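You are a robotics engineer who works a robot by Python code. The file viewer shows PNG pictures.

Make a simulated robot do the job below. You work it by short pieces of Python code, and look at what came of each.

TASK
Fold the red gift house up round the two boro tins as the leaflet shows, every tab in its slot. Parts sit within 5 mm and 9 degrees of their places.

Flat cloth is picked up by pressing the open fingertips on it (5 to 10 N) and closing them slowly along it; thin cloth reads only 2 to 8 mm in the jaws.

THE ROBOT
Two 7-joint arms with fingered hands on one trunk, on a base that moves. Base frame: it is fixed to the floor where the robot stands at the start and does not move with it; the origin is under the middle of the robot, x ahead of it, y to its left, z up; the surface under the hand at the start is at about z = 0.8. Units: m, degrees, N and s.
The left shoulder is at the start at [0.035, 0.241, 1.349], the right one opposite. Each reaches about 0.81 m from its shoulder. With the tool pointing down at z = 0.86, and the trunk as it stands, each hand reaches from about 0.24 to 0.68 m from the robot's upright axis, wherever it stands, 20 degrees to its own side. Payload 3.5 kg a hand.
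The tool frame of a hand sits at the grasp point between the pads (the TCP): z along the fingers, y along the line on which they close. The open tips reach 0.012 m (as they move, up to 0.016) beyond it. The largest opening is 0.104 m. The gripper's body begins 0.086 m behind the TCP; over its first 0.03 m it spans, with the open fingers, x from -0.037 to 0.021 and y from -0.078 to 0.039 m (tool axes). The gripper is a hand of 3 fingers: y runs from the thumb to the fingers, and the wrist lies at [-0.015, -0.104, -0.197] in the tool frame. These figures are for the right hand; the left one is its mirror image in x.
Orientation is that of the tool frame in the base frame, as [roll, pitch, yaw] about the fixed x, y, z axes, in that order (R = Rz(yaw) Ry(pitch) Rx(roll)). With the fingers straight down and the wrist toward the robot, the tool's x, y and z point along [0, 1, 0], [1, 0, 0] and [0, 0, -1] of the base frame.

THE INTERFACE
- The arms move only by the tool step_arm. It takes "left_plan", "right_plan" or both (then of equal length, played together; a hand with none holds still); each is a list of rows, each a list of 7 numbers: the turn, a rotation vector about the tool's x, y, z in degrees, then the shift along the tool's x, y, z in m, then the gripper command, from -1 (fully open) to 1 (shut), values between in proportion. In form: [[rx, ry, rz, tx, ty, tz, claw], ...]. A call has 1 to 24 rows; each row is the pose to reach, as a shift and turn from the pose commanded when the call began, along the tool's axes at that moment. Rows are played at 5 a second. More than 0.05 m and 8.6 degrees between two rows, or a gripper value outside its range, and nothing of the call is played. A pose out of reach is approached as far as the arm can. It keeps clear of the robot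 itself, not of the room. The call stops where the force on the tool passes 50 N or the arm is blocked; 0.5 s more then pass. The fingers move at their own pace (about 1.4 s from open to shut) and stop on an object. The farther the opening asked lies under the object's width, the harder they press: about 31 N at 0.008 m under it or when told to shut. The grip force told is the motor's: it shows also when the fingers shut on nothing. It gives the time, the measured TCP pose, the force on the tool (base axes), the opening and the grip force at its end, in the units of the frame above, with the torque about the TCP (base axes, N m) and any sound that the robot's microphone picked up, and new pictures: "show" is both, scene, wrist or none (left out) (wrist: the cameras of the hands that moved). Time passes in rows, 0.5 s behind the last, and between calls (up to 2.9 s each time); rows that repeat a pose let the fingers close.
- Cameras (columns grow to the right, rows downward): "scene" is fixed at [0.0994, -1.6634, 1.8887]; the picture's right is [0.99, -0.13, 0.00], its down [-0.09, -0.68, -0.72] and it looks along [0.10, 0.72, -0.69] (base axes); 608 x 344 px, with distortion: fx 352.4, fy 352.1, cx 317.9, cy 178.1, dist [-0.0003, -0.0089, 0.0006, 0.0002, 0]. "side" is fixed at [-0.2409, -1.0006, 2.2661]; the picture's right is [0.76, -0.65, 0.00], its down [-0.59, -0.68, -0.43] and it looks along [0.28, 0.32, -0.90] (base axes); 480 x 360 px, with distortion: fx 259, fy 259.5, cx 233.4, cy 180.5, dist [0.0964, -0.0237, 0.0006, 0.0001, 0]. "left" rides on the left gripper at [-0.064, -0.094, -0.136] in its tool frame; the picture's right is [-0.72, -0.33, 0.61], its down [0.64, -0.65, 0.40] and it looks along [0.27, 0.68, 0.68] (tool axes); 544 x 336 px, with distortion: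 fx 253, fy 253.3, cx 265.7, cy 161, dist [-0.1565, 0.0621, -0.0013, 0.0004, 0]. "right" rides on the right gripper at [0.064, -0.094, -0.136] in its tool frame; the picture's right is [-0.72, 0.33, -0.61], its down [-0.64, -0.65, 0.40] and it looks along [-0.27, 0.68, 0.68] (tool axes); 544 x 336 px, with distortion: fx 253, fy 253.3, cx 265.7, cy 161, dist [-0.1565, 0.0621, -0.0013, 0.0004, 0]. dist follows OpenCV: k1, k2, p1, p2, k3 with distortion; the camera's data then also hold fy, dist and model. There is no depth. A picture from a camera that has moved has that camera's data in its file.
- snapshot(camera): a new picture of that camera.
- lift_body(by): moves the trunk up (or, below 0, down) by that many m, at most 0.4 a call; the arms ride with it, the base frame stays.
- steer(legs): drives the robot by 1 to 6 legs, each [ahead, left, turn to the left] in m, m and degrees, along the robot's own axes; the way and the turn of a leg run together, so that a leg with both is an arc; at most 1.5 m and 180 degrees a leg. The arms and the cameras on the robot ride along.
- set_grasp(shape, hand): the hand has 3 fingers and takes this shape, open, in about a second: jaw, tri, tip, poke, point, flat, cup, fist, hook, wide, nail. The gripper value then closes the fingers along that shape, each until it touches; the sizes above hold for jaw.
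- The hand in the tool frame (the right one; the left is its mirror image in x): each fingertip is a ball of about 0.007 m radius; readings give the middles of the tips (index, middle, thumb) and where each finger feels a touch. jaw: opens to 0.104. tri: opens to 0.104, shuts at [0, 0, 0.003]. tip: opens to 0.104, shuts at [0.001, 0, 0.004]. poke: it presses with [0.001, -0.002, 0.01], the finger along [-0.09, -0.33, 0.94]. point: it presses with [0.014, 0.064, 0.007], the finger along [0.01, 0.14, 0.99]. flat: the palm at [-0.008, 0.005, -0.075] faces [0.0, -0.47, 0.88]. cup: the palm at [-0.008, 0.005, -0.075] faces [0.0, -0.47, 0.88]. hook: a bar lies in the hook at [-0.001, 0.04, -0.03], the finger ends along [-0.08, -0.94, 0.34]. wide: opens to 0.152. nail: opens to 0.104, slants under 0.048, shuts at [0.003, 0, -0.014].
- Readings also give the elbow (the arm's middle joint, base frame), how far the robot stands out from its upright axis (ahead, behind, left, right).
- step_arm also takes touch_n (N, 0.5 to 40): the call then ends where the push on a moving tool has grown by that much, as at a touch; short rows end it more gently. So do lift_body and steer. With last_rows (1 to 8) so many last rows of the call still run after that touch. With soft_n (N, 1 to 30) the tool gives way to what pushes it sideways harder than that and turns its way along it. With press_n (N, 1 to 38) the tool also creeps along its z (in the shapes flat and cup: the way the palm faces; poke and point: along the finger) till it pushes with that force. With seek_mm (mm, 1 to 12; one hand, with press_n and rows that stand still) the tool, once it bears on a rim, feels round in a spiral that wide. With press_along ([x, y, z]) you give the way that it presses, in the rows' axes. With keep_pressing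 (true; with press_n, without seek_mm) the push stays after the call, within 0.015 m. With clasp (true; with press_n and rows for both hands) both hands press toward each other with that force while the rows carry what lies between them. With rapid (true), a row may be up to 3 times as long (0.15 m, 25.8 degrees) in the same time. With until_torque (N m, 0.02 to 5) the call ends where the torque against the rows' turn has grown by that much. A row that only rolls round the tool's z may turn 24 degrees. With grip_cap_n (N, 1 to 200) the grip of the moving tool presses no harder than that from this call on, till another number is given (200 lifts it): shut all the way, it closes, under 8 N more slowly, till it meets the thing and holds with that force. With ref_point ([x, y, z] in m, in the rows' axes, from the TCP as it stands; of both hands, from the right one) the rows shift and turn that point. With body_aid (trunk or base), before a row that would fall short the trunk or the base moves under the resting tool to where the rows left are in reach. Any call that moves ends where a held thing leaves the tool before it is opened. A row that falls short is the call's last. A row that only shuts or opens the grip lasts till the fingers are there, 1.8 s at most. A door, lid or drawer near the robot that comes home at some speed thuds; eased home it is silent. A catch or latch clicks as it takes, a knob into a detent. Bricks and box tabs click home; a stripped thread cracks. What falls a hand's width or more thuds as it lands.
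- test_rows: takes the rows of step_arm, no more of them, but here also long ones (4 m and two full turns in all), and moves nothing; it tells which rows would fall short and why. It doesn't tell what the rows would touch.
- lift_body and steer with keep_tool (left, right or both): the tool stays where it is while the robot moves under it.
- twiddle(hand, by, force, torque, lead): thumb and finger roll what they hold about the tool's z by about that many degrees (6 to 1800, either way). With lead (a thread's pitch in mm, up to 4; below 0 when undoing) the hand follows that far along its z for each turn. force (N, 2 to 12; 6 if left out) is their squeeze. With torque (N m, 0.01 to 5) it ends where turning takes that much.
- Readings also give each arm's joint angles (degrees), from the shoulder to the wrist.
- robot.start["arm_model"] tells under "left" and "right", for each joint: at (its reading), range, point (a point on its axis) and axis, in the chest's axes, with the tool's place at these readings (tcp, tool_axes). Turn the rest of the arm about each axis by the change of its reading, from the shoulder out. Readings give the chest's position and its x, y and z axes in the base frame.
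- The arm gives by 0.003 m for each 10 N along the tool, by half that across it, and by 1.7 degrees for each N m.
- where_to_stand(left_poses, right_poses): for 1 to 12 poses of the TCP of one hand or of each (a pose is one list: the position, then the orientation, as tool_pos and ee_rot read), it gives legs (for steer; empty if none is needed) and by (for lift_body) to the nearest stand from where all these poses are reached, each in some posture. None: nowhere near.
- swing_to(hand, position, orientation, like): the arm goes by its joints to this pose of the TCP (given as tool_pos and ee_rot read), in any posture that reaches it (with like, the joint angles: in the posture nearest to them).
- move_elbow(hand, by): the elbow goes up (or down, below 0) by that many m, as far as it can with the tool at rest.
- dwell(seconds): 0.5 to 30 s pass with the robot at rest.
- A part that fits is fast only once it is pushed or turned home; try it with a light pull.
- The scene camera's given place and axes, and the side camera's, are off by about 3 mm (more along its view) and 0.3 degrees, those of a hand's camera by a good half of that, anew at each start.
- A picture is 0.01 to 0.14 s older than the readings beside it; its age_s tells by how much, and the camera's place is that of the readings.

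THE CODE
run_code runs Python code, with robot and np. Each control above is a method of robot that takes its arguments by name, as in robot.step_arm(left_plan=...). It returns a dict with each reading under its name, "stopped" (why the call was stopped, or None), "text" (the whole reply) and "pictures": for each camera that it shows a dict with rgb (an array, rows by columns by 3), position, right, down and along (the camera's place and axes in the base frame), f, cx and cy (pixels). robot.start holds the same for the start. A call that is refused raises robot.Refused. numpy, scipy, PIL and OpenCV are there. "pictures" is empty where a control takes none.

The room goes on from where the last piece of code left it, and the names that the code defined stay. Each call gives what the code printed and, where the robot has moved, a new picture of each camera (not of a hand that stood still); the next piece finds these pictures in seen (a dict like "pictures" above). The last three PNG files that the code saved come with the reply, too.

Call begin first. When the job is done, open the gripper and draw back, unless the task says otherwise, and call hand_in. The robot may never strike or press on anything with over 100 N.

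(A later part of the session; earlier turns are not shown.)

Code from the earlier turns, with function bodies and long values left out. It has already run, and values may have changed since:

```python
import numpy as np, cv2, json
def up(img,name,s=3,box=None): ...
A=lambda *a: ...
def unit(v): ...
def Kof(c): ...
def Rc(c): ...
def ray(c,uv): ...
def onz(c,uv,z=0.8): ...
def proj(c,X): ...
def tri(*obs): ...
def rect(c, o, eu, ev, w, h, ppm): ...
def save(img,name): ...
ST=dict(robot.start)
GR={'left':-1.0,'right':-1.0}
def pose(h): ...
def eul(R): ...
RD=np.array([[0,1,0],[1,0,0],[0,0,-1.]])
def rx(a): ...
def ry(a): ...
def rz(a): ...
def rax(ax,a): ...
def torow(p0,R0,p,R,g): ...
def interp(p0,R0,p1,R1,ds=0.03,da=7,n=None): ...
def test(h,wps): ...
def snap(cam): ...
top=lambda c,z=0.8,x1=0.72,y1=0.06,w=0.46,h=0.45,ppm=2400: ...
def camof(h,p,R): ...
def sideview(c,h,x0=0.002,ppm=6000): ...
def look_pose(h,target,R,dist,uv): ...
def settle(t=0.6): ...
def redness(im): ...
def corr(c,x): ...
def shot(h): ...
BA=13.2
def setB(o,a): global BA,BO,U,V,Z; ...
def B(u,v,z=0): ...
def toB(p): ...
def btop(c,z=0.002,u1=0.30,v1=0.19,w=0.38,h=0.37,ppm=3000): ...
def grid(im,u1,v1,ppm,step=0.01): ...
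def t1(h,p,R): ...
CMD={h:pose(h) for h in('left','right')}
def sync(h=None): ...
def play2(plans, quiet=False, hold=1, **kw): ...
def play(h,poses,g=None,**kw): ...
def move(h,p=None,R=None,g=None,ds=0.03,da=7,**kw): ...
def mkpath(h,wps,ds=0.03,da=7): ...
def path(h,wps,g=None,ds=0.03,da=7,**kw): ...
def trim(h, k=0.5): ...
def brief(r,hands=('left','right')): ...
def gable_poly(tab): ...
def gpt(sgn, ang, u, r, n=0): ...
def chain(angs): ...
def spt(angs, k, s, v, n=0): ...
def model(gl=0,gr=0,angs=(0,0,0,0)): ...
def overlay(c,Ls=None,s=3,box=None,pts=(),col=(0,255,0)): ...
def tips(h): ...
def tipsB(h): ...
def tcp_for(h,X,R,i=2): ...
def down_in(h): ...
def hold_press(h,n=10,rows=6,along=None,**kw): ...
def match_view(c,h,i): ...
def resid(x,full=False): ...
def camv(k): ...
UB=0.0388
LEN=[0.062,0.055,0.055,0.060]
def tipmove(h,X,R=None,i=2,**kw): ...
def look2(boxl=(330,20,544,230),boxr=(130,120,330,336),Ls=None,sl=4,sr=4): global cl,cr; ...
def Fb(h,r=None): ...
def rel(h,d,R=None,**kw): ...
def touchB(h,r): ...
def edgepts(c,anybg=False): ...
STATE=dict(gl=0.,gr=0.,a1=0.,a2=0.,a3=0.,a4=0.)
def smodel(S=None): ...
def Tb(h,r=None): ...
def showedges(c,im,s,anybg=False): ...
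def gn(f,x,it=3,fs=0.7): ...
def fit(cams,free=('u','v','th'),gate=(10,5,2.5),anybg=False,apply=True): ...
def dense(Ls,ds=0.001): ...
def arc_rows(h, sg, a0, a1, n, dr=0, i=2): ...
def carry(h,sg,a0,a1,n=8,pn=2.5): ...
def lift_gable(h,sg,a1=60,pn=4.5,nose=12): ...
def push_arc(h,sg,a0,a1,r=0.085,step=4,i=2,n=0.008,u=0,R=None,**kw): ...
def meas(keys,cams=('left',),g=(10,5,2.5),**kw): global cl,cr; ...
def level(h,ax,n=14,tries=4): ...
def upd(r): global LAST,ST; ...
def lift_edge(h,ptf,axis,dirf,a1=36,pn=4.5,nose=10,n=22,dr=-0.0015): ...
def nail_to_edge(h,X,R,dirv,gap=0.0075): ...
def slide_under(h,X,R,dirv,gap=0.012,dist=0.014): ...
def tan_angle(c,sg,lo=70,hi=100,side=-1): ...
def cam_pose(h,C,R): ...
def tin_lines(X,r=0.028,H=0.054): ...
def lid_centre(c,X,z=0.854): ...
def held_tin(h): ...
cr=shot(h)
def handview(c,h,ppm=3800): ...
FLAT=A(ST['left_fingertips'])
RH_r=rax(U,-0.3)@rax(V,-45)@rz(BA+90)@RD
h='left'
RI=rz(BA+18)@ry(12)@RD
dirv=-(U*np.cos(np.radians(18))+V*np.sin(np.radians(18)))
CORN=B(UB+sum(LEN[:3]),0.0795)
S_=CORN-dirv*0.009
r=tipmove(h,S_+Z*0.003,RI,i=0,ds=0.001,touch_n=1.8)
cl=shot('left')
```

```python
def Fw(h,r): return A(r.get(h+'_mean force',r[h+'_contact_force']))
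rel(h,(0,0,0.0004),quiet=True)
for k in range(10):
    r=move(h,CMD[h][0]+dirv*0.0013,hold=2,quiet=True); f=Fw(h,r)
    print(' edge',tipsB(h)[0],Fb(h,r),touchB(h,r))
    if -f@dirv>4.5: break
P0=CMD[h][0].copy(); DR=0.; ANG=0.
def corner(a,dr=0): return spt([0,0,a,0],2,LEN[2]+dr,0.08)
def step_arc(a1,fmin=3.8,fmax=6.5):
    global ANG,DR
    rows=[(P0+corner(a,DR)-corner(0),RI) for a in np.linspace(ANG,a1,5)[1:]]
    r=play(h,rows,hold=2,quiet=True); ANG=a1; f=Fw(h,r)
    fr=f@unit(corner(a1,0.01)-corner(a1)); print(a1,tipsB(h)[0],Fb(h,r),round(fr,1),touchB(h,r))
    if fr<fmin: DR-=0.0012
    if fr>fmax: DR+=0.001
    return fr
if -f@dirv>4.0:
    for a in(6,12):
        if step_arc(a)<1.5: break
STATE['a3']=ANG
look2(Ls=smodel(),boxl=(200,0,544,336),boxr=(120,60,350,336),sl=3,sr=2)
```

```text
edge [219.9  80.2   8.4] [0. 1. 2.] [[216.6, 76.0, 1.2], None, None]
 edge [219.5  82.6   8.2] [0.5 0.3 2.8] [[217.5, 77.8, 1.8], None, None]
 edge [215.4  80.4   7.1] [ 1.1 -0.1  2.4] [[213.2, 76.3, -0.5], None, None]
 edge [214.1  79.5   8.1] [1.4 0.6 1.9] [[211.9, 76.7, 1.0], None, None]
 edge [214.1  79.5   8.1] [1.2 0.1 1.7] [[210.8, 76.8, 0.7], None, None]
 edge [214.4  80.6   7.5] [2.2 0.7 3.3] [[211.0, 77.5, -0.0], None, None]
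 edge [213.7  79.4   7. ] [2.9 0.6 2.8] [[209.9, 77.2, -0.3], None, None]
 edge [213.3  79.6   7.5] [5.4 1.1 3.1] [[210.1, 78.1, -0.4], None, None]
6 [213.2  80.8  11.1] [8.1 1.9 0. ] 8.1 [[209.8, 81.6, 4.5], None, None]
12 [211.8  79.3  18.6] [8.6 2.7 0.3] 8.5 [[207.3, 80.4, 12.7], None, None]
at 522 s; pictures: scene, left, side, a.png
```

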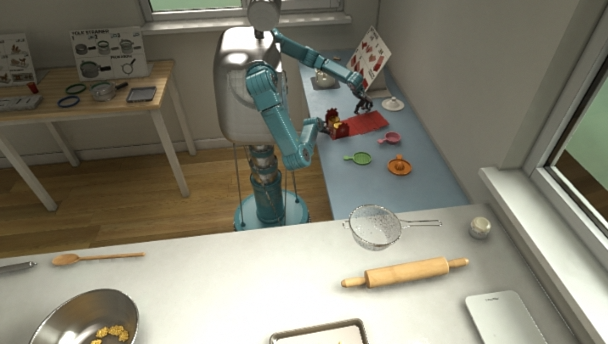

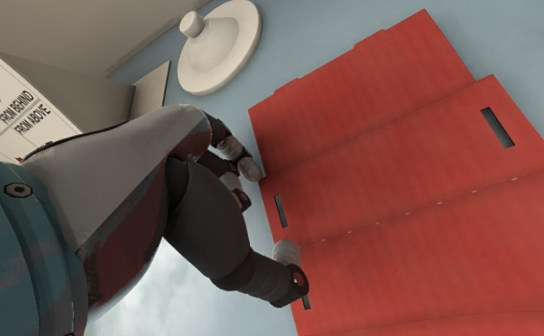

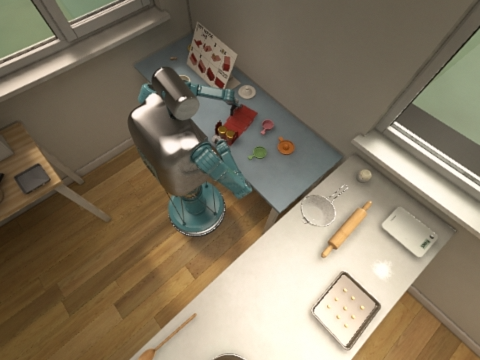

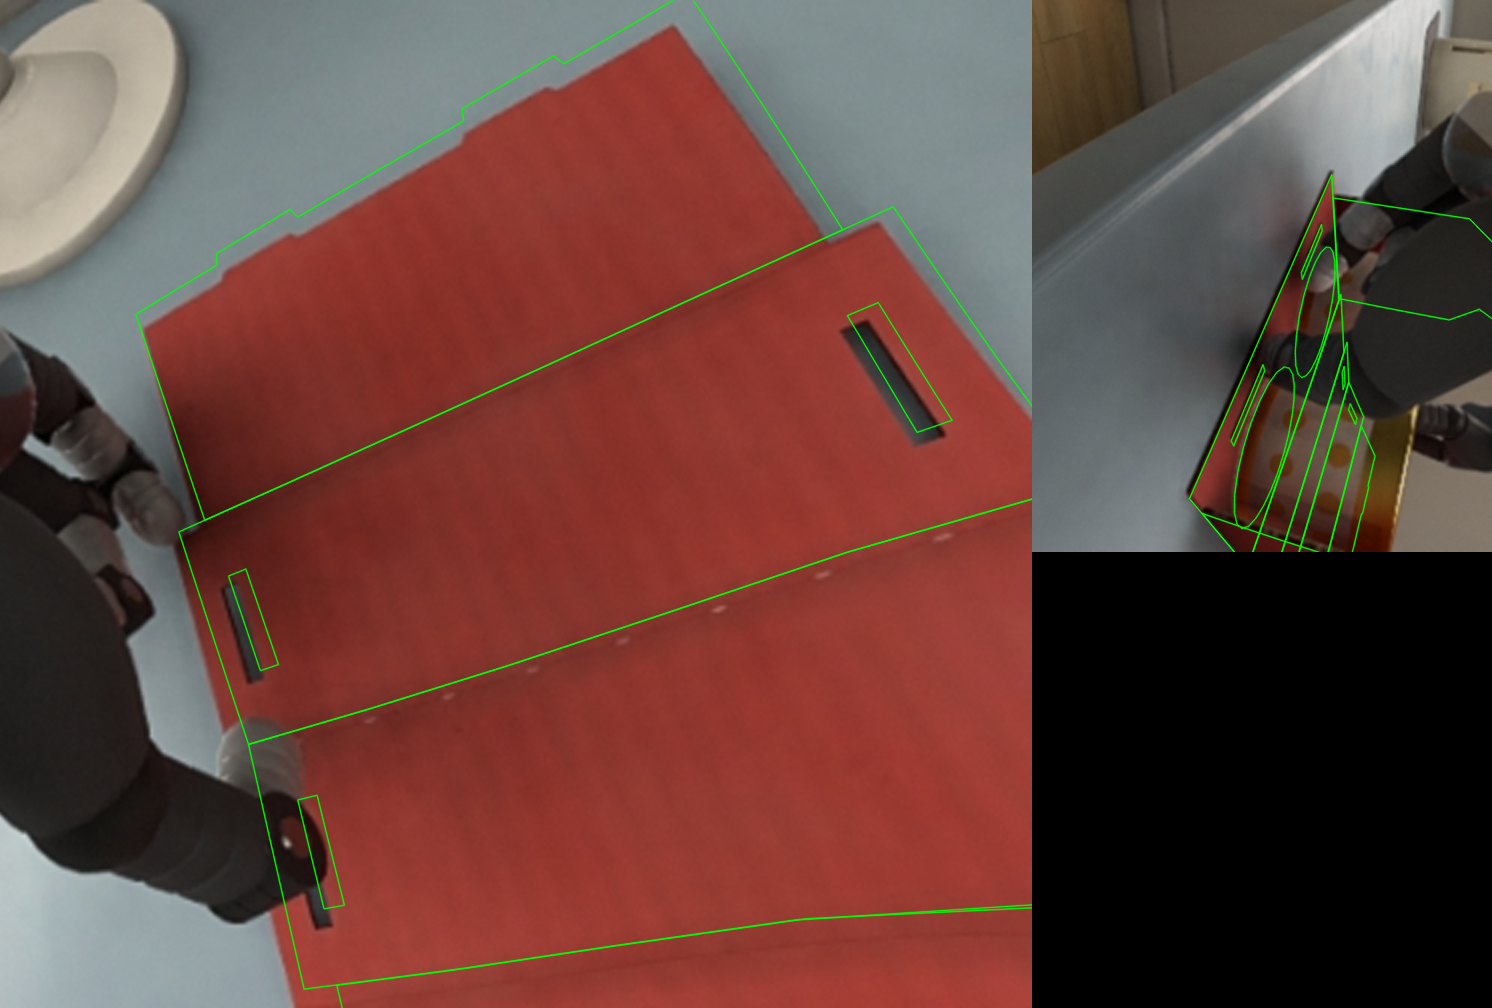

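```python
def step_arc(a1,fmin=4.0,fmax=6.5):
    global ANG,DR
    rows=[(P0+corner(a,DR)-corner(0),RI) for a in np.linspace(ANG,a1,5)[1:]]
    r=play(h,rows,hold=2,quiet=True); ANG=a1; f=Fw(h,r)
    fr=f@unit(corner(a1,0.01)-corner(a1)); print(a1,round(DR,4),tipsB(h)[0],Fb(h,r),round(fr,1),touchB(h,r))
    if fr<fmin: DR-=0.0012
    if fr>fmax: DR+=0.001
    return fr
for a in(18,24,30,36,42,48,53):
    if step_arc(a)<1.5: break
STATE['a3']=ANG; 
cl=shot('left'); S=fit([cl],('a1','a2','a3','a4'),gate=(20,10,5,2.5),anybg=True)
save(overlay(cl,smodel(),3),'a.png')
```

```text
18 0.002 [213.   80.3  24.1] [8.5 2.5 1. ] 8.4 [[208.5, 81.2, 17.9], None, None]
24 0.003 [210.   80.4  31.3] [7.5 2.2 1.1] 7.3 [[205.6, 81.1, 25.6], None, None]
30 0.004 [208.6  80.4  37.6] [6.3 1.5 1.5] 6.2 [[203.7, 81.5, 31.2], None, None]
36 0.004 [206.2  81.1  42.1] [8.1 2.5 1.9] 7.6 [[202.0, 82.1, 36.1], None, None]
42 0.005 [200.3  80.5  48.1] [7.8 2.9 2.6] 7.5 [[195.8, 80.5, 42.0], None, None]
48 0.006 [196.7  78.7  52.5] [ 0.   0.2 -0.4] -0.3 []
fit {'a1': -0.0, 'a2': 0.55, 'a3': -40.48, 'a4': -362.21} n [816] / [1574] rms 0.8 BO [ 0.3967 -0.1928  0.8   ] BA 13.67 {'gl': 90.0, 'gr': 90.0, 'a1': -0.0, 'a2': 0.5, 'a3': 7.5, 'a4': -362.2}
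at 530 s; pictures: scene, left, side, a.png
```

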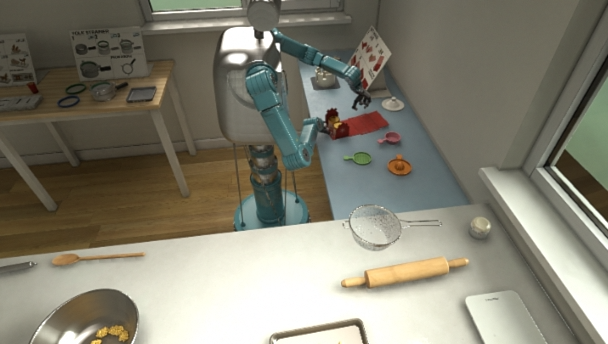

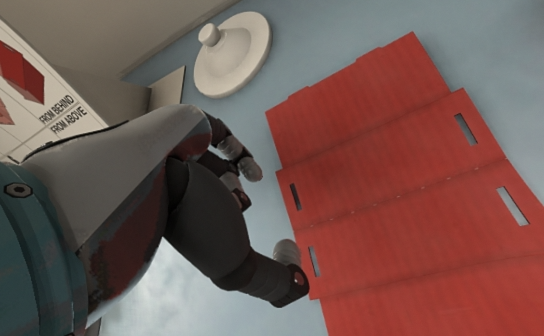

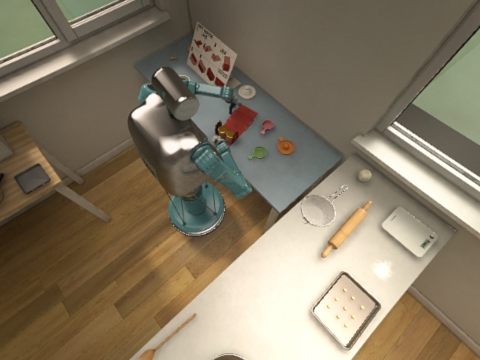

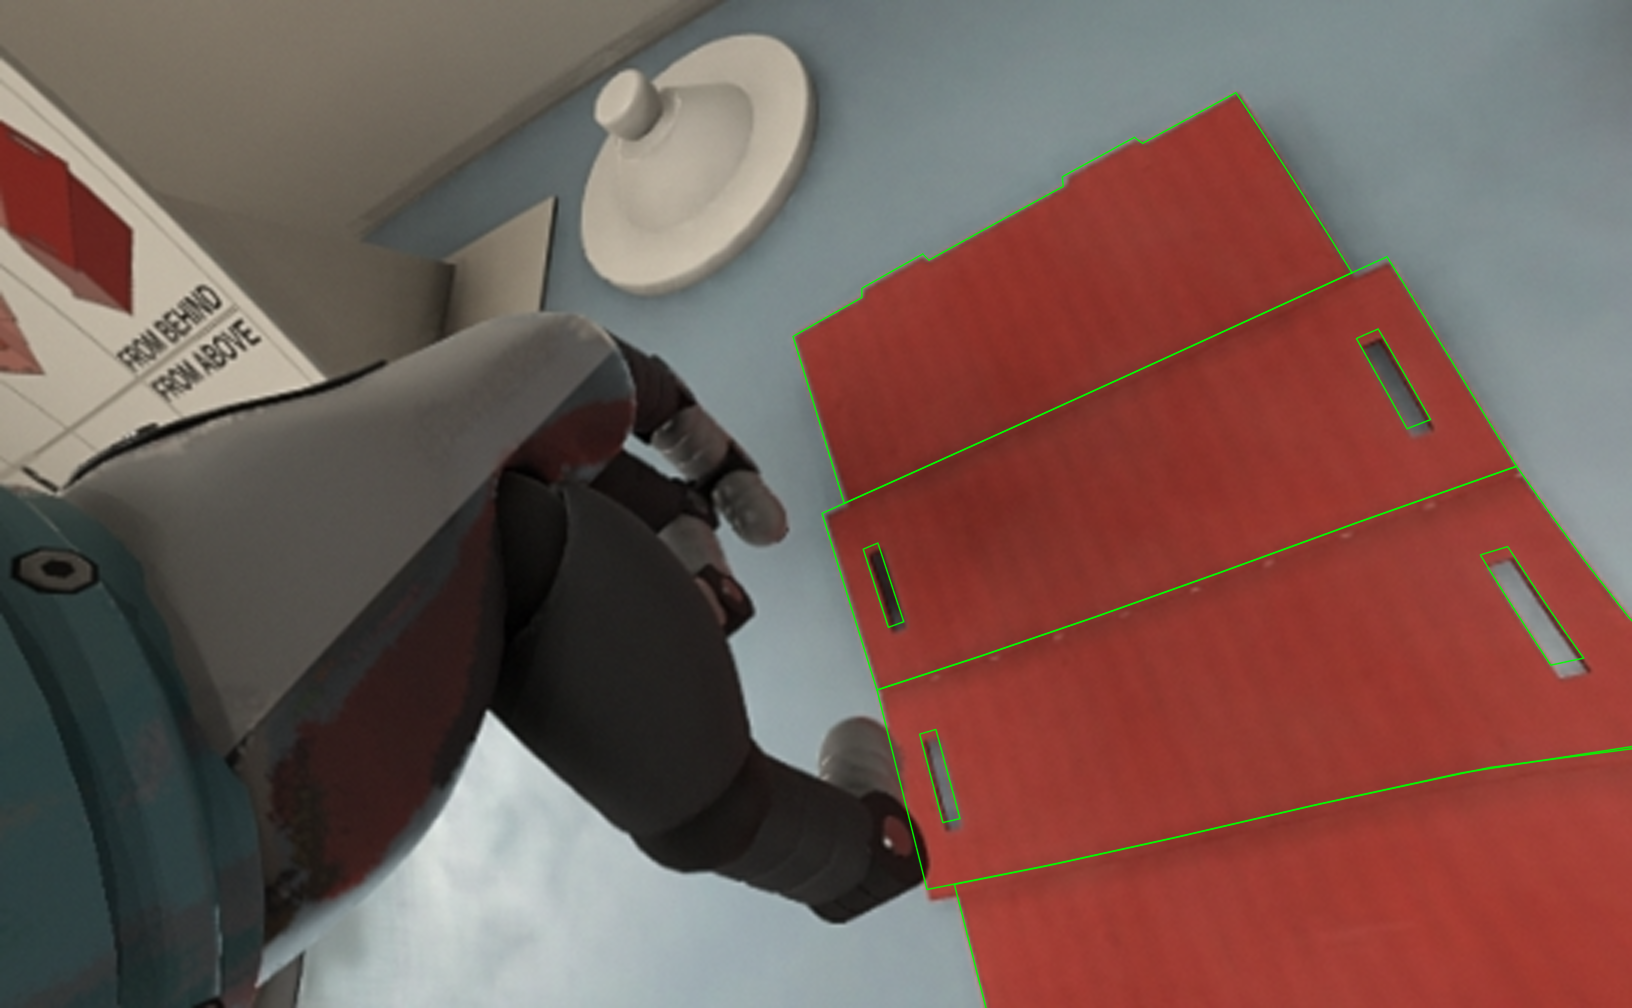

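```python
STATE.update(a1=0.,a2=0.,a3=8.,a4=0.)
move(h,B(0.12,0.15,0.13),rz(BA-25)@RD,quiet=True); settle(); trim(h)
c1=shot('left')
move(h,B(0.19,0.15,0.075),rz(BA-45)@ry(-25)@RD,quiet=True); settle(); trim(h)
cl=shot('left'); fit([c1,cl],('u','v','th','a3','a4'))
print(toB(spt([STATE[k] for k in('a1','a2','a3','a4')],3,0.06,0.07,0.001)))
save(np.hstack([overlay(c1,smodel(),3,(250,0,544,336)),overlay(cl,smodel(),3,(250,0,544,336))]),'a.png')
```

```text
fit {'u': -3.76, 'v': 1.5, 'th': -0.28, 'a3': 0.31, 'a4': 0.05} n [543, 488] / [558, 488] rms 0.83 BO [ 0.3927 -0.1922  0.8   ] BA 13.39 {'gl': 90.0, 'gr': 90.0, 'a1': 0.0, 'a2': 0.0, 'a3': 8.3, 'a4': 0.1}
[0.2697 0.07   0.0167]
at 535 s; pictures: scene, left, side, a.png
```

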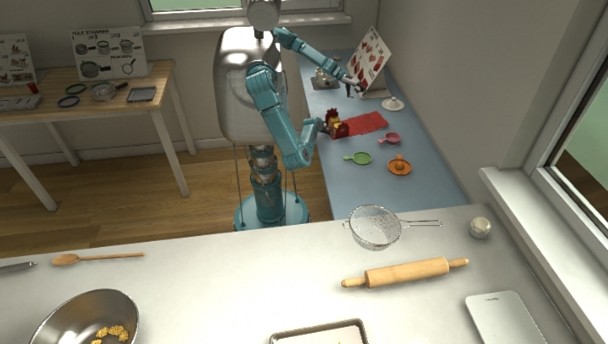

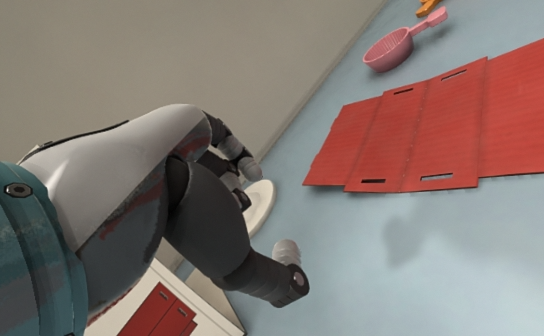

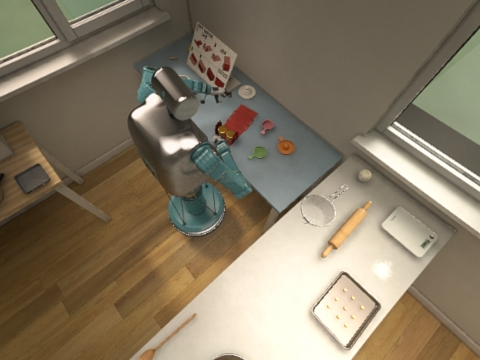

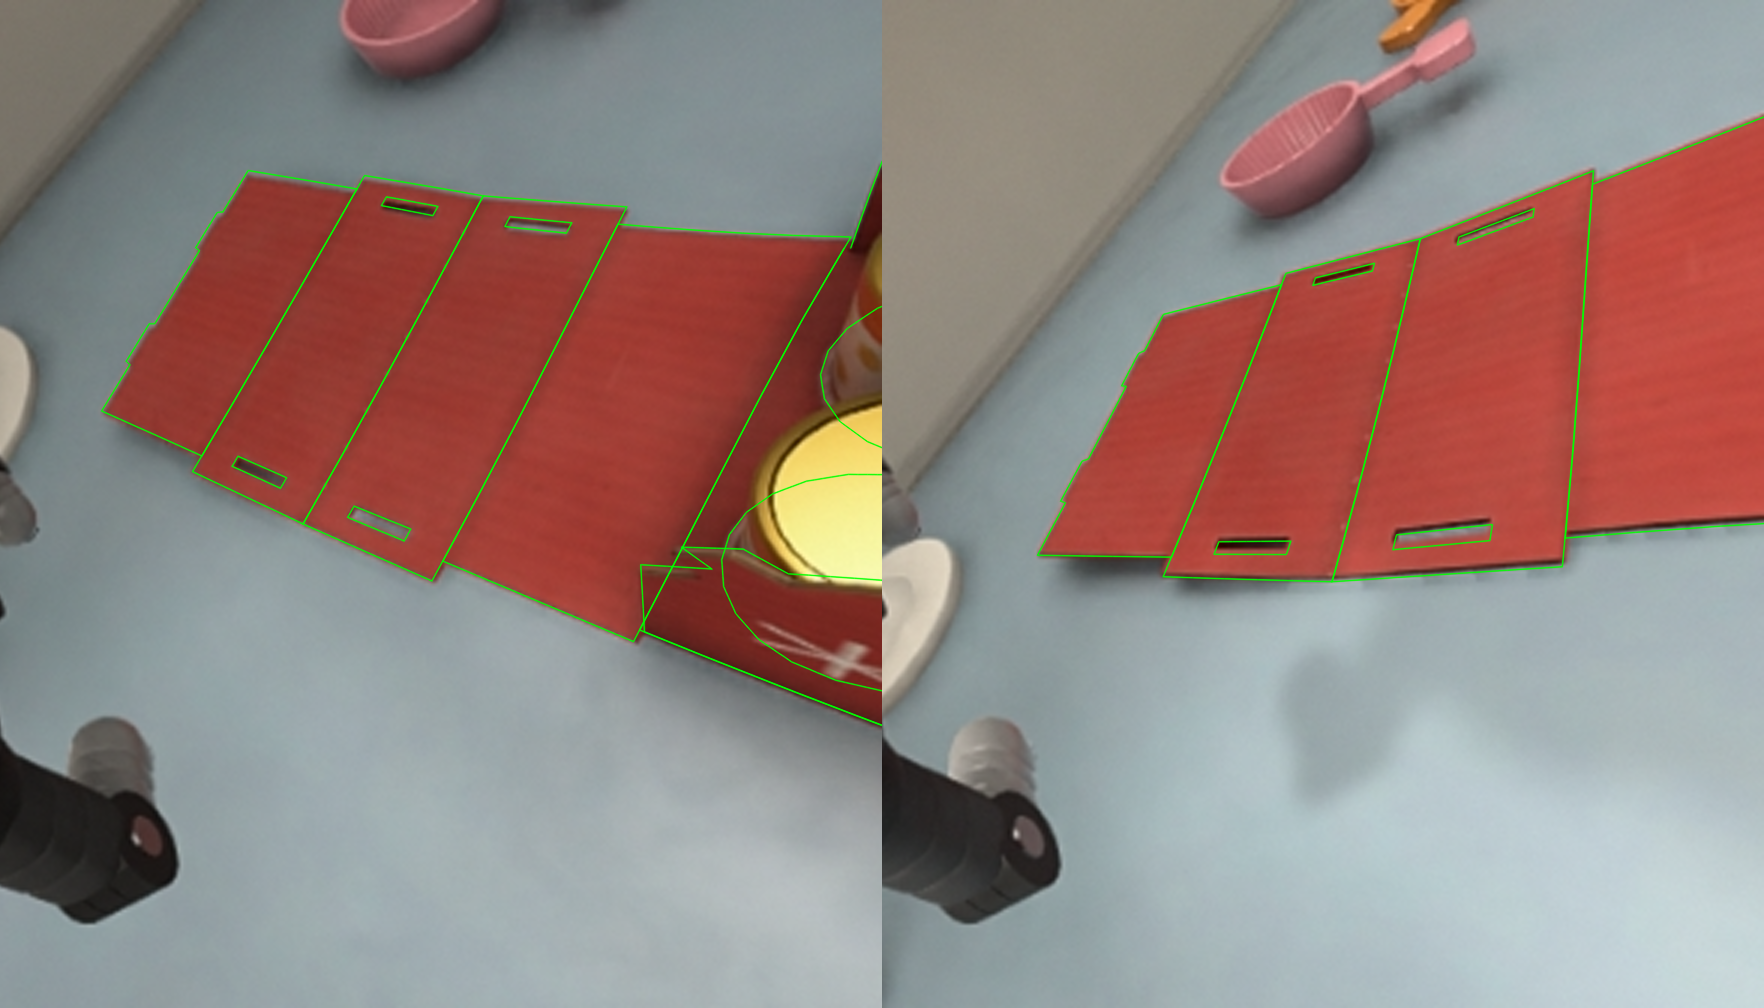

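```python
print(tipsB('right'),touchB('right',settle()),Fb('right'))
def angs(S=None): S=STATE if S is None else S; return [S[k] for k in('a1','a2','a3','a4')]
def curl(th,e=(26,15,8.5),rest=(0,8.3,0)):
    f=min(1,th/30); return [th]+[r_+f*e_ for r_,e_ in zip(rest,e)]
RI=rz(BA)@ry(12)@RD
for q in [B(0.284,0,0.008)]+[spt(curl(t),3,0.048,0,0.008) for t in(10,30,50,70,90)]:
    print(np.round(toB(q),3),end=' '); t1('left',tcp_for('left',q,RI,0),RI)
```

```text
[[-42.6  17.4  10.4]
 [-73.1  -5.7  50.4]
 [-41.3 -18.6   8.5]] [[-38.1, 18.6, 1.3], None, [-38.4, -20.5, 2.1]] [-1.5 -1.3 17. ]
[ 0.284 -0.     0.008] left [ 0.635 -0.135  0.804] [-168.    0.  103.] every row is in reach
[ 0.243 -0.     0.079] left [ 0.594 -0.144  0.875] [-168.    0.  103.] every row is in reach
[ 0.143 -0.     0.179] left [ 0.498 -0.167  0.975] [-168.    0.  103.] every row is in reach
[0.076 0.    0.204] left [ 0.432 -0.183  1.   ] [-168.    0.  103.] every row is in reach
[0.004 0.    0.205] left [ 0.363 -0.199  1.001] [-168.    0.  103.] every row is in reach
[-0.063 -0.     0.181] left [ 0.297 -0.215  0.976] [-168.    0.  103.] every row is in reach
at 536 s; pictures: scene, side
```

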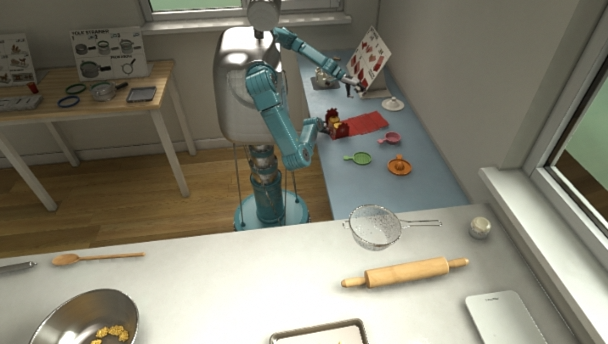

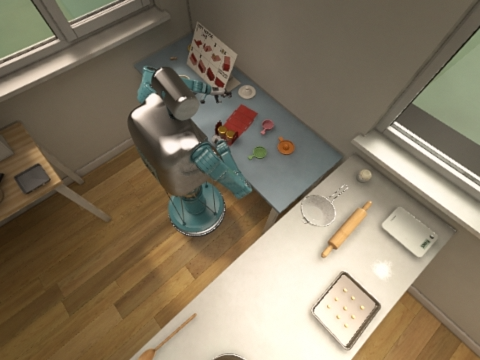

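```python
move(h,B(0.12,0.17,0.14),rz(BA-70)@RD,quiet=True)
upd(robot.set_grasp(shape='flat',hand='left')); print(ST['left_fingertips'],GR['left']); FLAT=A(ST['left_fingertips'])
R0f=rz(BA-90)@RD
for roll in(-25,25):
    R=rax(V,roll)@R0f; print(roll,np.round([toB(B(0,0,0)+R@(t-FLAT[1]))*1000 for t in list(FLAT)+[A(-0.064,-0.094,-0.136),A(0.015,-0.104,-0.197)]]))
RF=rax(V,-22)@R0f
for q in[(0.262,0.085,0.008),(0.262,0.055,0.008),(0.15,0.055,0.03),(0.06,0.055,0.10),(0.0,0.05,0.11)]:
    t1('left',B(*q)-RF@FLAT[1],RF)
```

```text
[[-0.0099, 0.0919, -0.0204], [0.011, 0.1046, -0.0161], [-0.0503, 0.0512, -0.0464]] 0.0
-25 [[ -21.   13.   -5.]
 [   0.    0.    0.]
 [ -68.   53.    2.]
 [-119.  199.   77.]
 [ -73.  209.  166.]]
25 [[-17.  13.  13.]
 [  0.   0.   0.]
 [-43.  53.  53.]
 [-17. 199. 140.]
 [ 80. 209. 162.]]
left [0.6   0.052 0.789] [180. -22.  13.] every row is in reach
left [0.607 0.023 0.789] [180. -22.  13.] every row is in reach
left [ 0.498 -0.003  0.811] [180. -22.  13.] every row is in reach
left [ 0.41  -0.024  0.881] [180. -22.  13.] every row is in reach
left [ 0.353 -0.043  0.891] [180. -22.  13.] every row is in reach
at 539 s; pictures: scene, left, side
```

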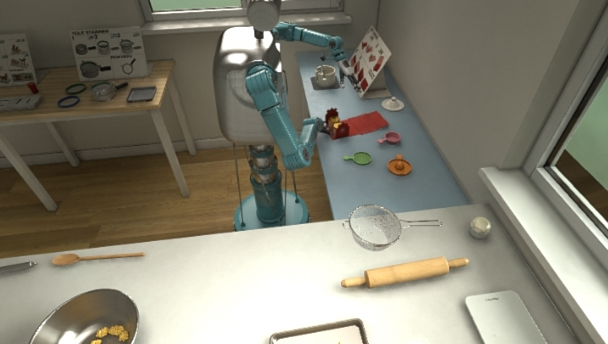

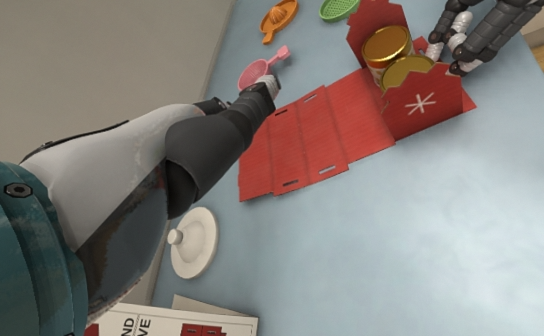

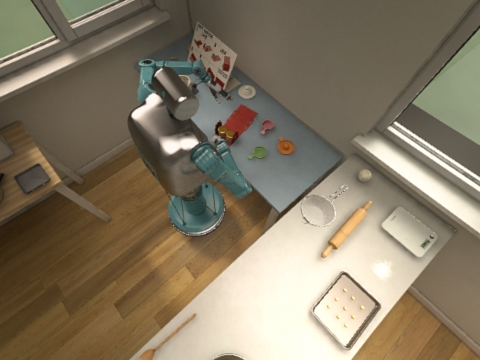

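```python
GR['left']=-1; sync('left')
RF=rax(V,-14)@R0f
move(h,None,None,hold=3,quiet=True); FLAT=A(ST['left_fingertips']); print(FLAT)
print(np.round([toB(B(0,0,0)+RF@(t-FLAT[1]))*1000 for t in list(FLAT)+[A(-0.064,-0.094,-0.136),A(0.015,-0.104,-0.197)]]))
t1('left',B(0.264,0.086,0.008)-RF@FLAT[1],RF); t1('left',B(0.264,0.05,0.008)-RF@FLAT[1],RF)
path(h,[(B(0.2,0.10,0.09)-RF@FLAT[1],RF),(B(0.264,0.088,0.03)-RF@FLAT[1],RF)],ds=0.02,touch_n=4); settle(); trim(h)
print(tipsB(h))
cl=shot('left'); cs=shot('scene'); cd=shot('side')
save(np.hstack([overlay(cl,smodel(),3,(130,0,480,300),pts=tips(h)),overlay(cs,None,7.5,(320,40,420,160))]),'a.png')
```

```text
[[-0.0109  0.0964 -0.0242]
 [ 0.011   0.1055 -0.0201]
 [-0.0398  0.0566 -0.0464]]
[[ -22.    9.   -1.]
 [   0.    0.    0.]
 [ -56.   49.   13.]
 [-101.  199.   94.]
 [ -39.  209.  173.]]
left [0.6   0.054 0.786] [180. -14.  13.] every row is in reach
left [0.608 0.019 0.786] [180. -14.  13.] every row is in reach
left t 548.4 B [258.5 193.6   6.6] rot [179.5, -13.8, 13.9] F(uvz) [-0.2 -0.4  1.1] w 0.0962 gf 0.0
   extra {'right_still pressing with': 16, 'right_touch': [[0.0037, 0.0178, 0.0117], None, [0.002, -0.0215, 0.0107]]}
[[242.6  97.4  28.1]
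 [264.8  88.4  29.4]
 [209.  137.2  42.6]]
at 549 s; pictures: scene, left, side, a.png
```

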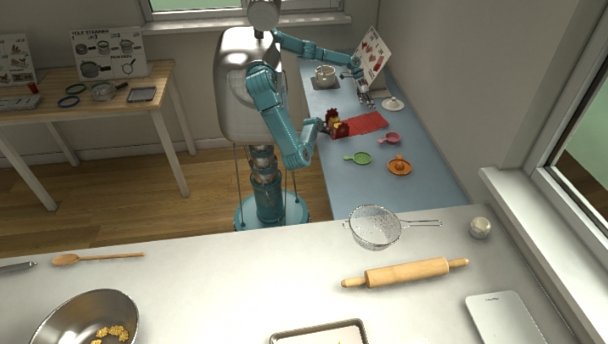

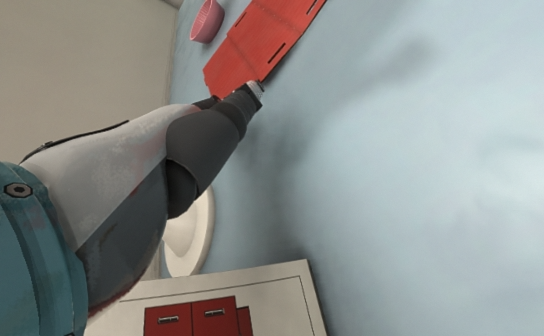

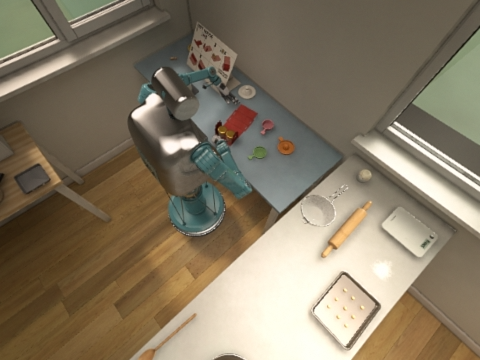

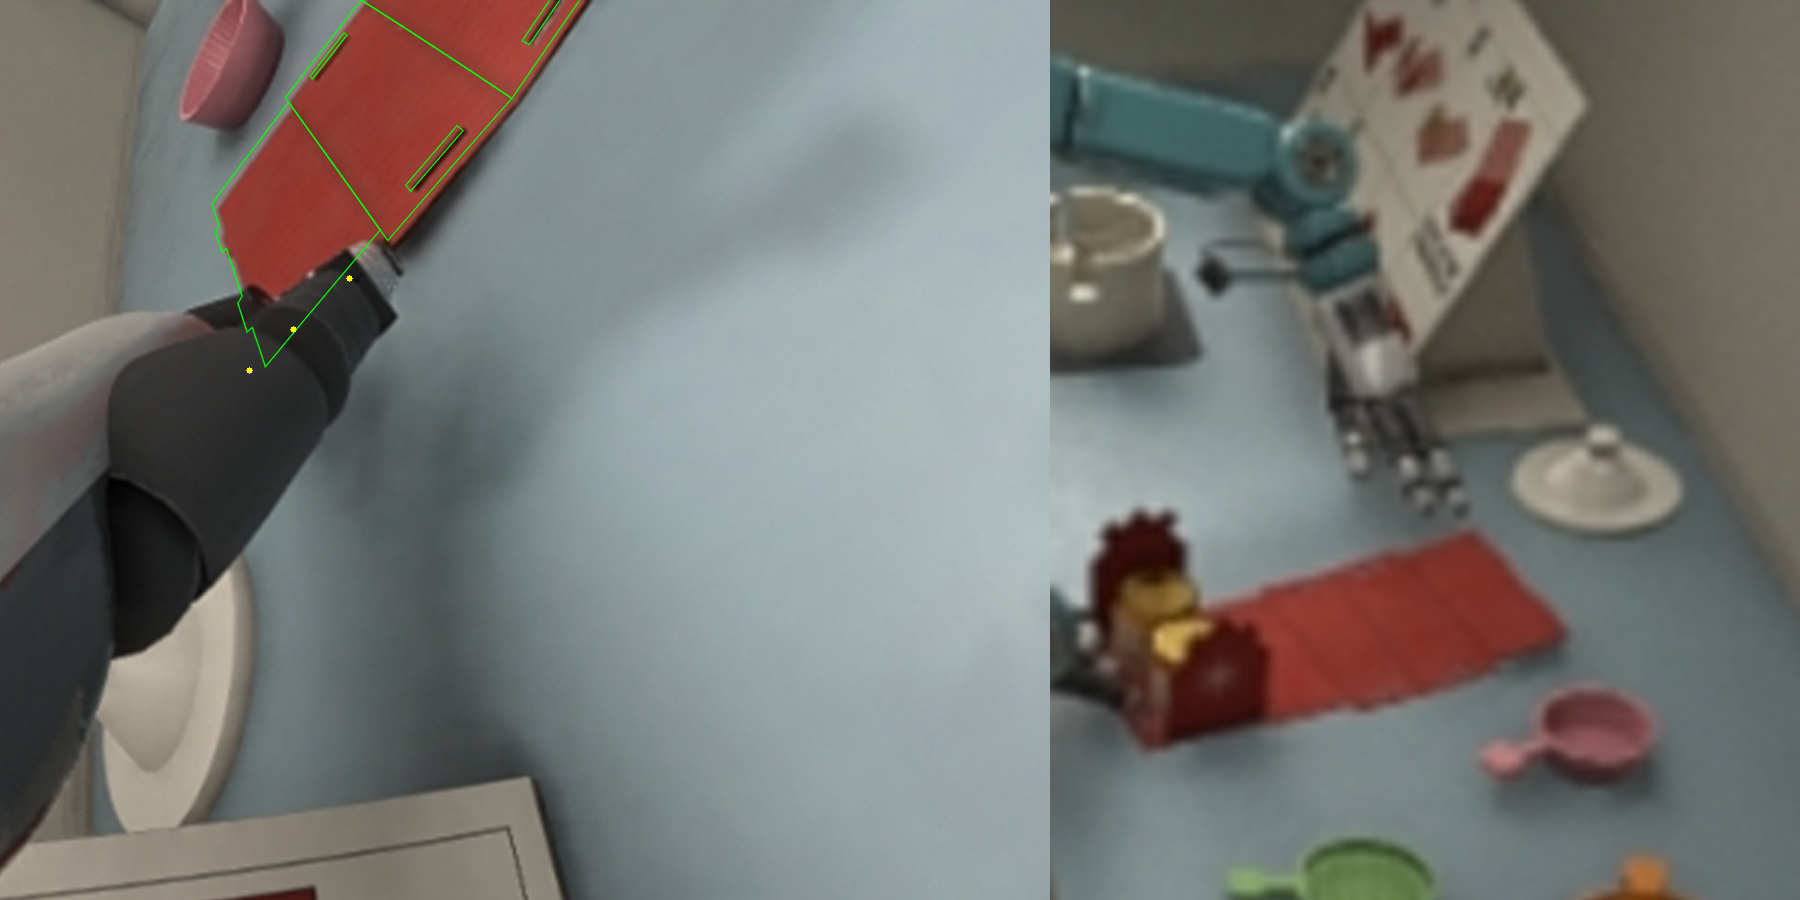

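```python
def flat_to(X,R=None,**kw):
    R=CMD['left'][1] if R is None else R
    return move('left',A(X)-R@FLAT[1],R,**kw)
flat_to(B(0.263,0.088,0.014),ds=0.004,touch_n=3,quiet=True)
r=flat_to(B(0.263,0.088,0.002),ds=0.001,touch_n=1.8); print(tipsB(h),touchB(h,r))
rel(h,(0,0,0.001),quiet=True)
for k in range(7):
    r=rel(h,(0,-0.005,0),ds=0.0015,hold=2,quiet=True); print(tipsB(h)[:2].tolist(),Fb(h,r),touchB(h,r))
    if Fb(h,r)[1]>2.5: break
cl=shot('left'); cs=shot('scene')
save(np.hstack([overlay(cl,smodel(),3,(130,0,480,300),pts=tips(h)),overlay(cs,None,7.5,(320,40,420,160))]),'a.png')
```

```text
STOPPED: stopped in row 9 (left hand): the force on the tool changed by as much as was asked; the commanded pose now lies on the row's line, as far along as the tool got
left t 552.6 B [256.4 192.5 -17.7] rot [179.3, -13.8, 13.9] F(uvz) [ 0.8 -0.7  1.7] w 0.0962 gf 0.0
   extra {'left_touch': [[-0.013, 0.0965, -0.0193], [0.0088, 0.1056, -0.0144], None], 'right_still pressing with': 16, 'right_touch': [[0.0027, 0.018, 0.0123], None, [0.0024, -0.0209, 0.0096]], 'stopped in row 9 (left hand)': "the force on the tool changed by as much as was asked; the commanded pose now lies on the row's line, as far along as the tool got"}
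[[240.6  96.2   4.3]
 [262.9  87.3   5.7]
 [207.  136.   18.5]] [[239.7, 96.0, -0.9], [262.1, 87.1, -0.4], None]
[[240.6, 90.9, 8.1], [264.9, 81.6, 8.6]] [ 0.  -0.   0.5] []
[[239.3, 88.7, 6.5], [263.7, 78.1, 7.4]] [-0.2 -0.5  1.6] []
[[241.0, 82.5, 7.1], [265.0, 72.4, 7.8]] [-0.2  0.2  0.4] [[241.8, 82.4, 0.8], None, None]
[[240.5, 78.9, 6.7], [263.8, 67.8, 8.7]] [-0.2  0.7  1.4] [[241.4, 78.8, -0.4], [260.4, 72.4, 23.0], None]
[[241.0, 70.9, 7.4], [263.7, 62.8, 6.7]] [-0.   0.5  0.2] []
[[240.2, 68.3, 6.1], [263.3, 57.0, 7.7]] [-0.2  0.1  0.5] [[240.3, 67.8, 1.2], None, None]
[[238.8, 59.8, 6.4], [260.8, 52.2, 10.7]] [0.2 0.7 0.2] [[239.2, 61.6, 0.9], None, None]
at 564 s; pictures: scene, left, side, a.png
```

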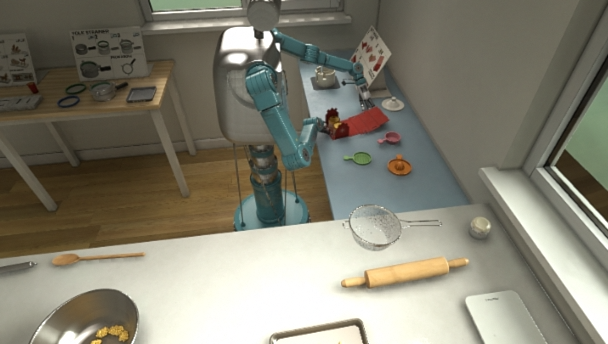

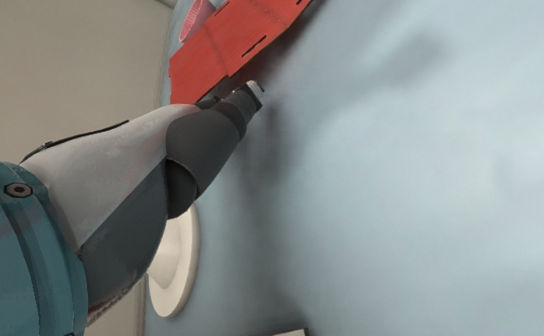

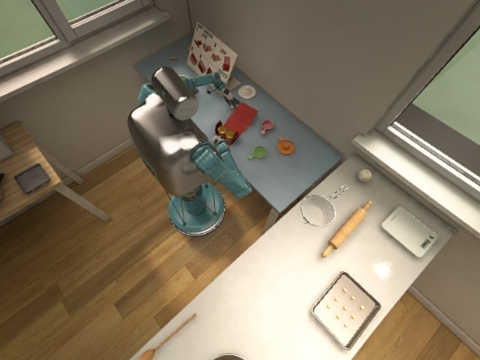

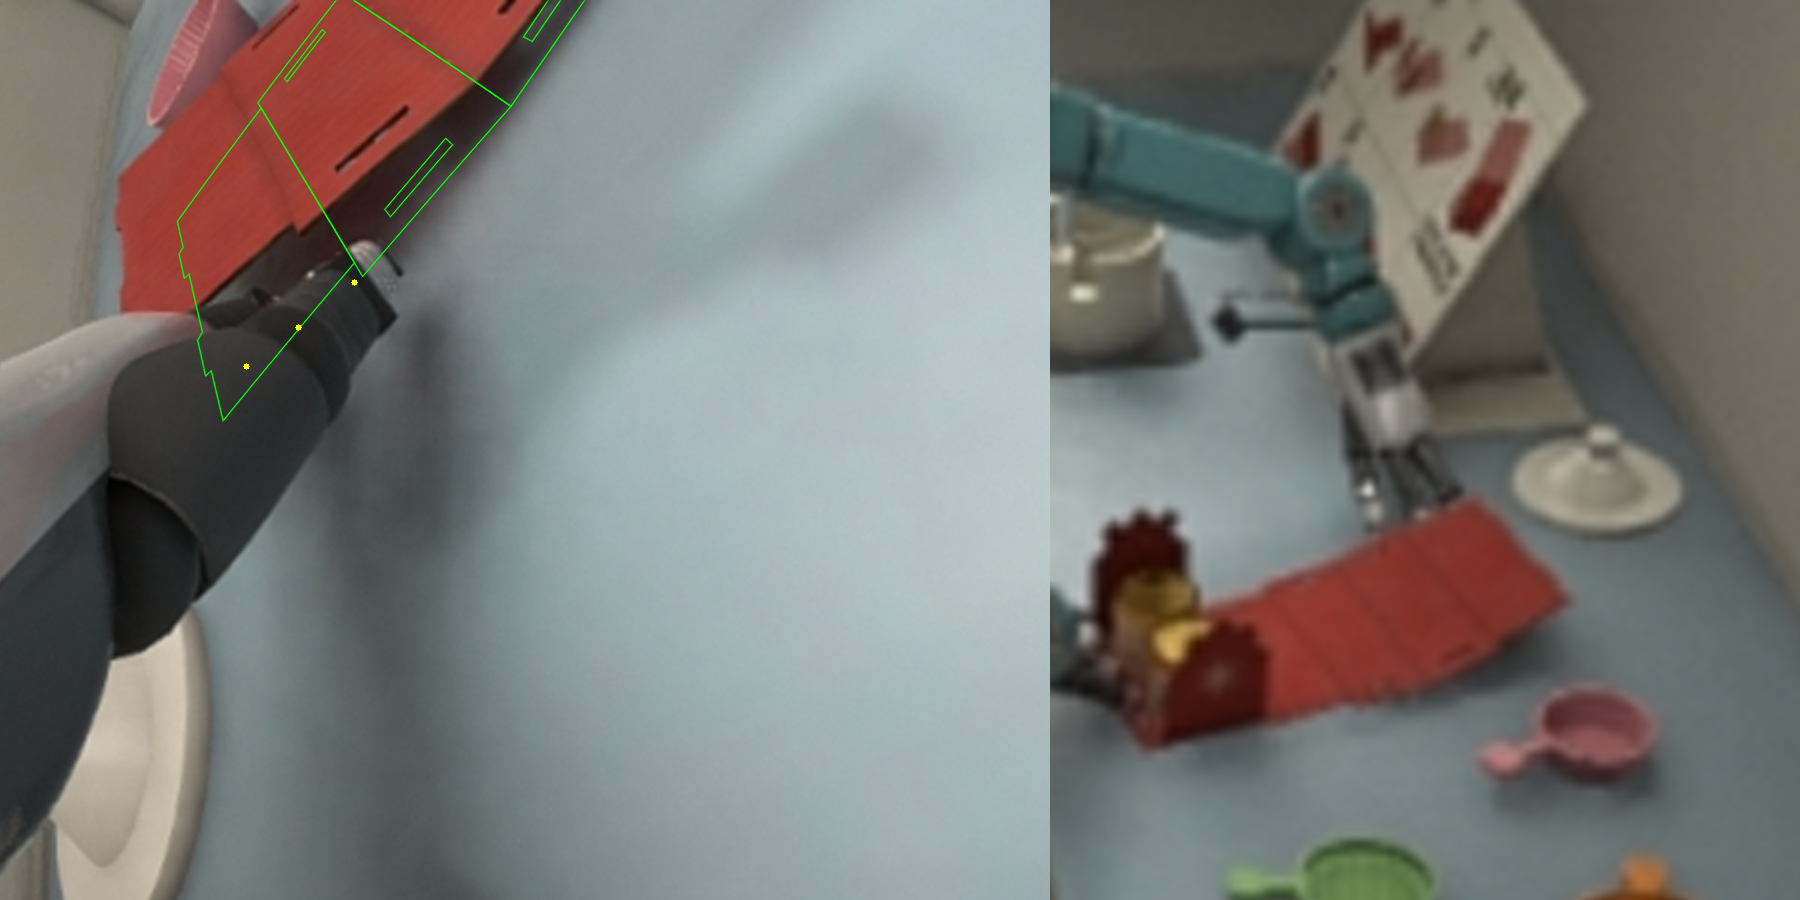

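```python
RF2=rax(U,-18)@rax(V,-14)@R0f
print(np.round([toB(B(0,0,0)+RF2@(t-FLAT[0]))*1000 for t in list(FLAT)+[A(-0.064,-0.094,-0.136),A(0.015,-0.104,-0.197)]]))
def idx_pose(X,R): return (A(X)-R@FLAT[0],R)
wps=[idx_pose(B(0.222,0.058,0.055),RF2),idx_pose(B(0.17,0.055,0.062),RF2),idx_pose(B(0.135,0.055,0.06),RF2),idx_pose(spt([45,13,8,0],1,0.04,0.055,0.008),RF2)]
test('left',wps+[idx_pose(spt([90,13,8,0],1,0.04,0.055,0.008),RF2),idx_pose(spt([90,45,8,0],1,0.04,0.055,0.008),RF2)])
r=hold_press('right',19,4)
for w in wps:
    r=path(h,[w],ds=0.004,da=2,touch_n=4,hold=2,quiet=True); print(r['stopped'],tipsB(h)[0],Fb(h,r),touchB(h,r),r['left_elbow'])
    if r['stopped']: break
STATE.update(a1=45.,a2=13.,a3=8.,a4=0.)
def look3(box=(130,0,544,336)):
    global cl,cr,cs
    cl=shot('left'); cs=shot('scene'); cr=shot('right')
    a=overlay(cl,smodel(),2.6,box,pts=tips('left')); b=overlay(cs,smodel(),9.7,(305,65,385,155)); H=max(a.shape[0],b.shape[0])
    save(np.hstack([np.pad(x,((0,H-x.shape[0]),(0,0),(0,0))) for x in(a,b)]),'a.png')
look3()
```

```text
[[  0.   0.   0.]
 [ 22.  -8.   4.]
 [-33.  42.   2.]
 [-79. 211.  32.]
 [-17. 244. 103.]]
every row is in reach
left fingertips at the last pose, as now bent (base frame): [[0.394, -0.133, 0.896], [0.417, -0.136, 0.902], [0.353, -0.098, 0.897]]
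right t 565.8 B [-44.4   0.1  11.6] rot [176.3, 45.9, -168.8] F(uvz) [-3.4 -1.2 19.4] w 0.02 gf 0.1
   extra {'left_mean force': [-0.01, -0.25, 0.72], 'left_touch': [[-0.0136, 0.0967, -0.0191], None, None], 'right_mean force': [-1.53, -1.85, 18.19], 'right_still pressing with': 19, 'right_touch': [[0.0027, 0.019, 0.0119], None, [0.0005, -0.0212, 0.012]]}
None [220.4  58.3  55.3] [ 0.2 -0.5  0.2] [[214.1, 68.8, 68.8], None, None] [0.2696, 0.1149, 1.0679]
None [169.5  57.5  62.3] [ 1.   0.2 -0.3] [[159.3, 78.4, 79.1], None, None] [0.2087, 0.1692, 1.0547]
None [135.6  56.5  58.7] [ 0.9  0.2 -0.6] [[125.3, 77.2, 74.5], None, None] [0.1831, 0.1863, 1.053]
None [109.   54.5  77.3] [ 1.   0.1 -0.1] [[97.2, 77.8, 95.3], None, None] [0.1627, 0.2063, 1.0644]
at 577 s; pictures: scene, left, side, a.png
```

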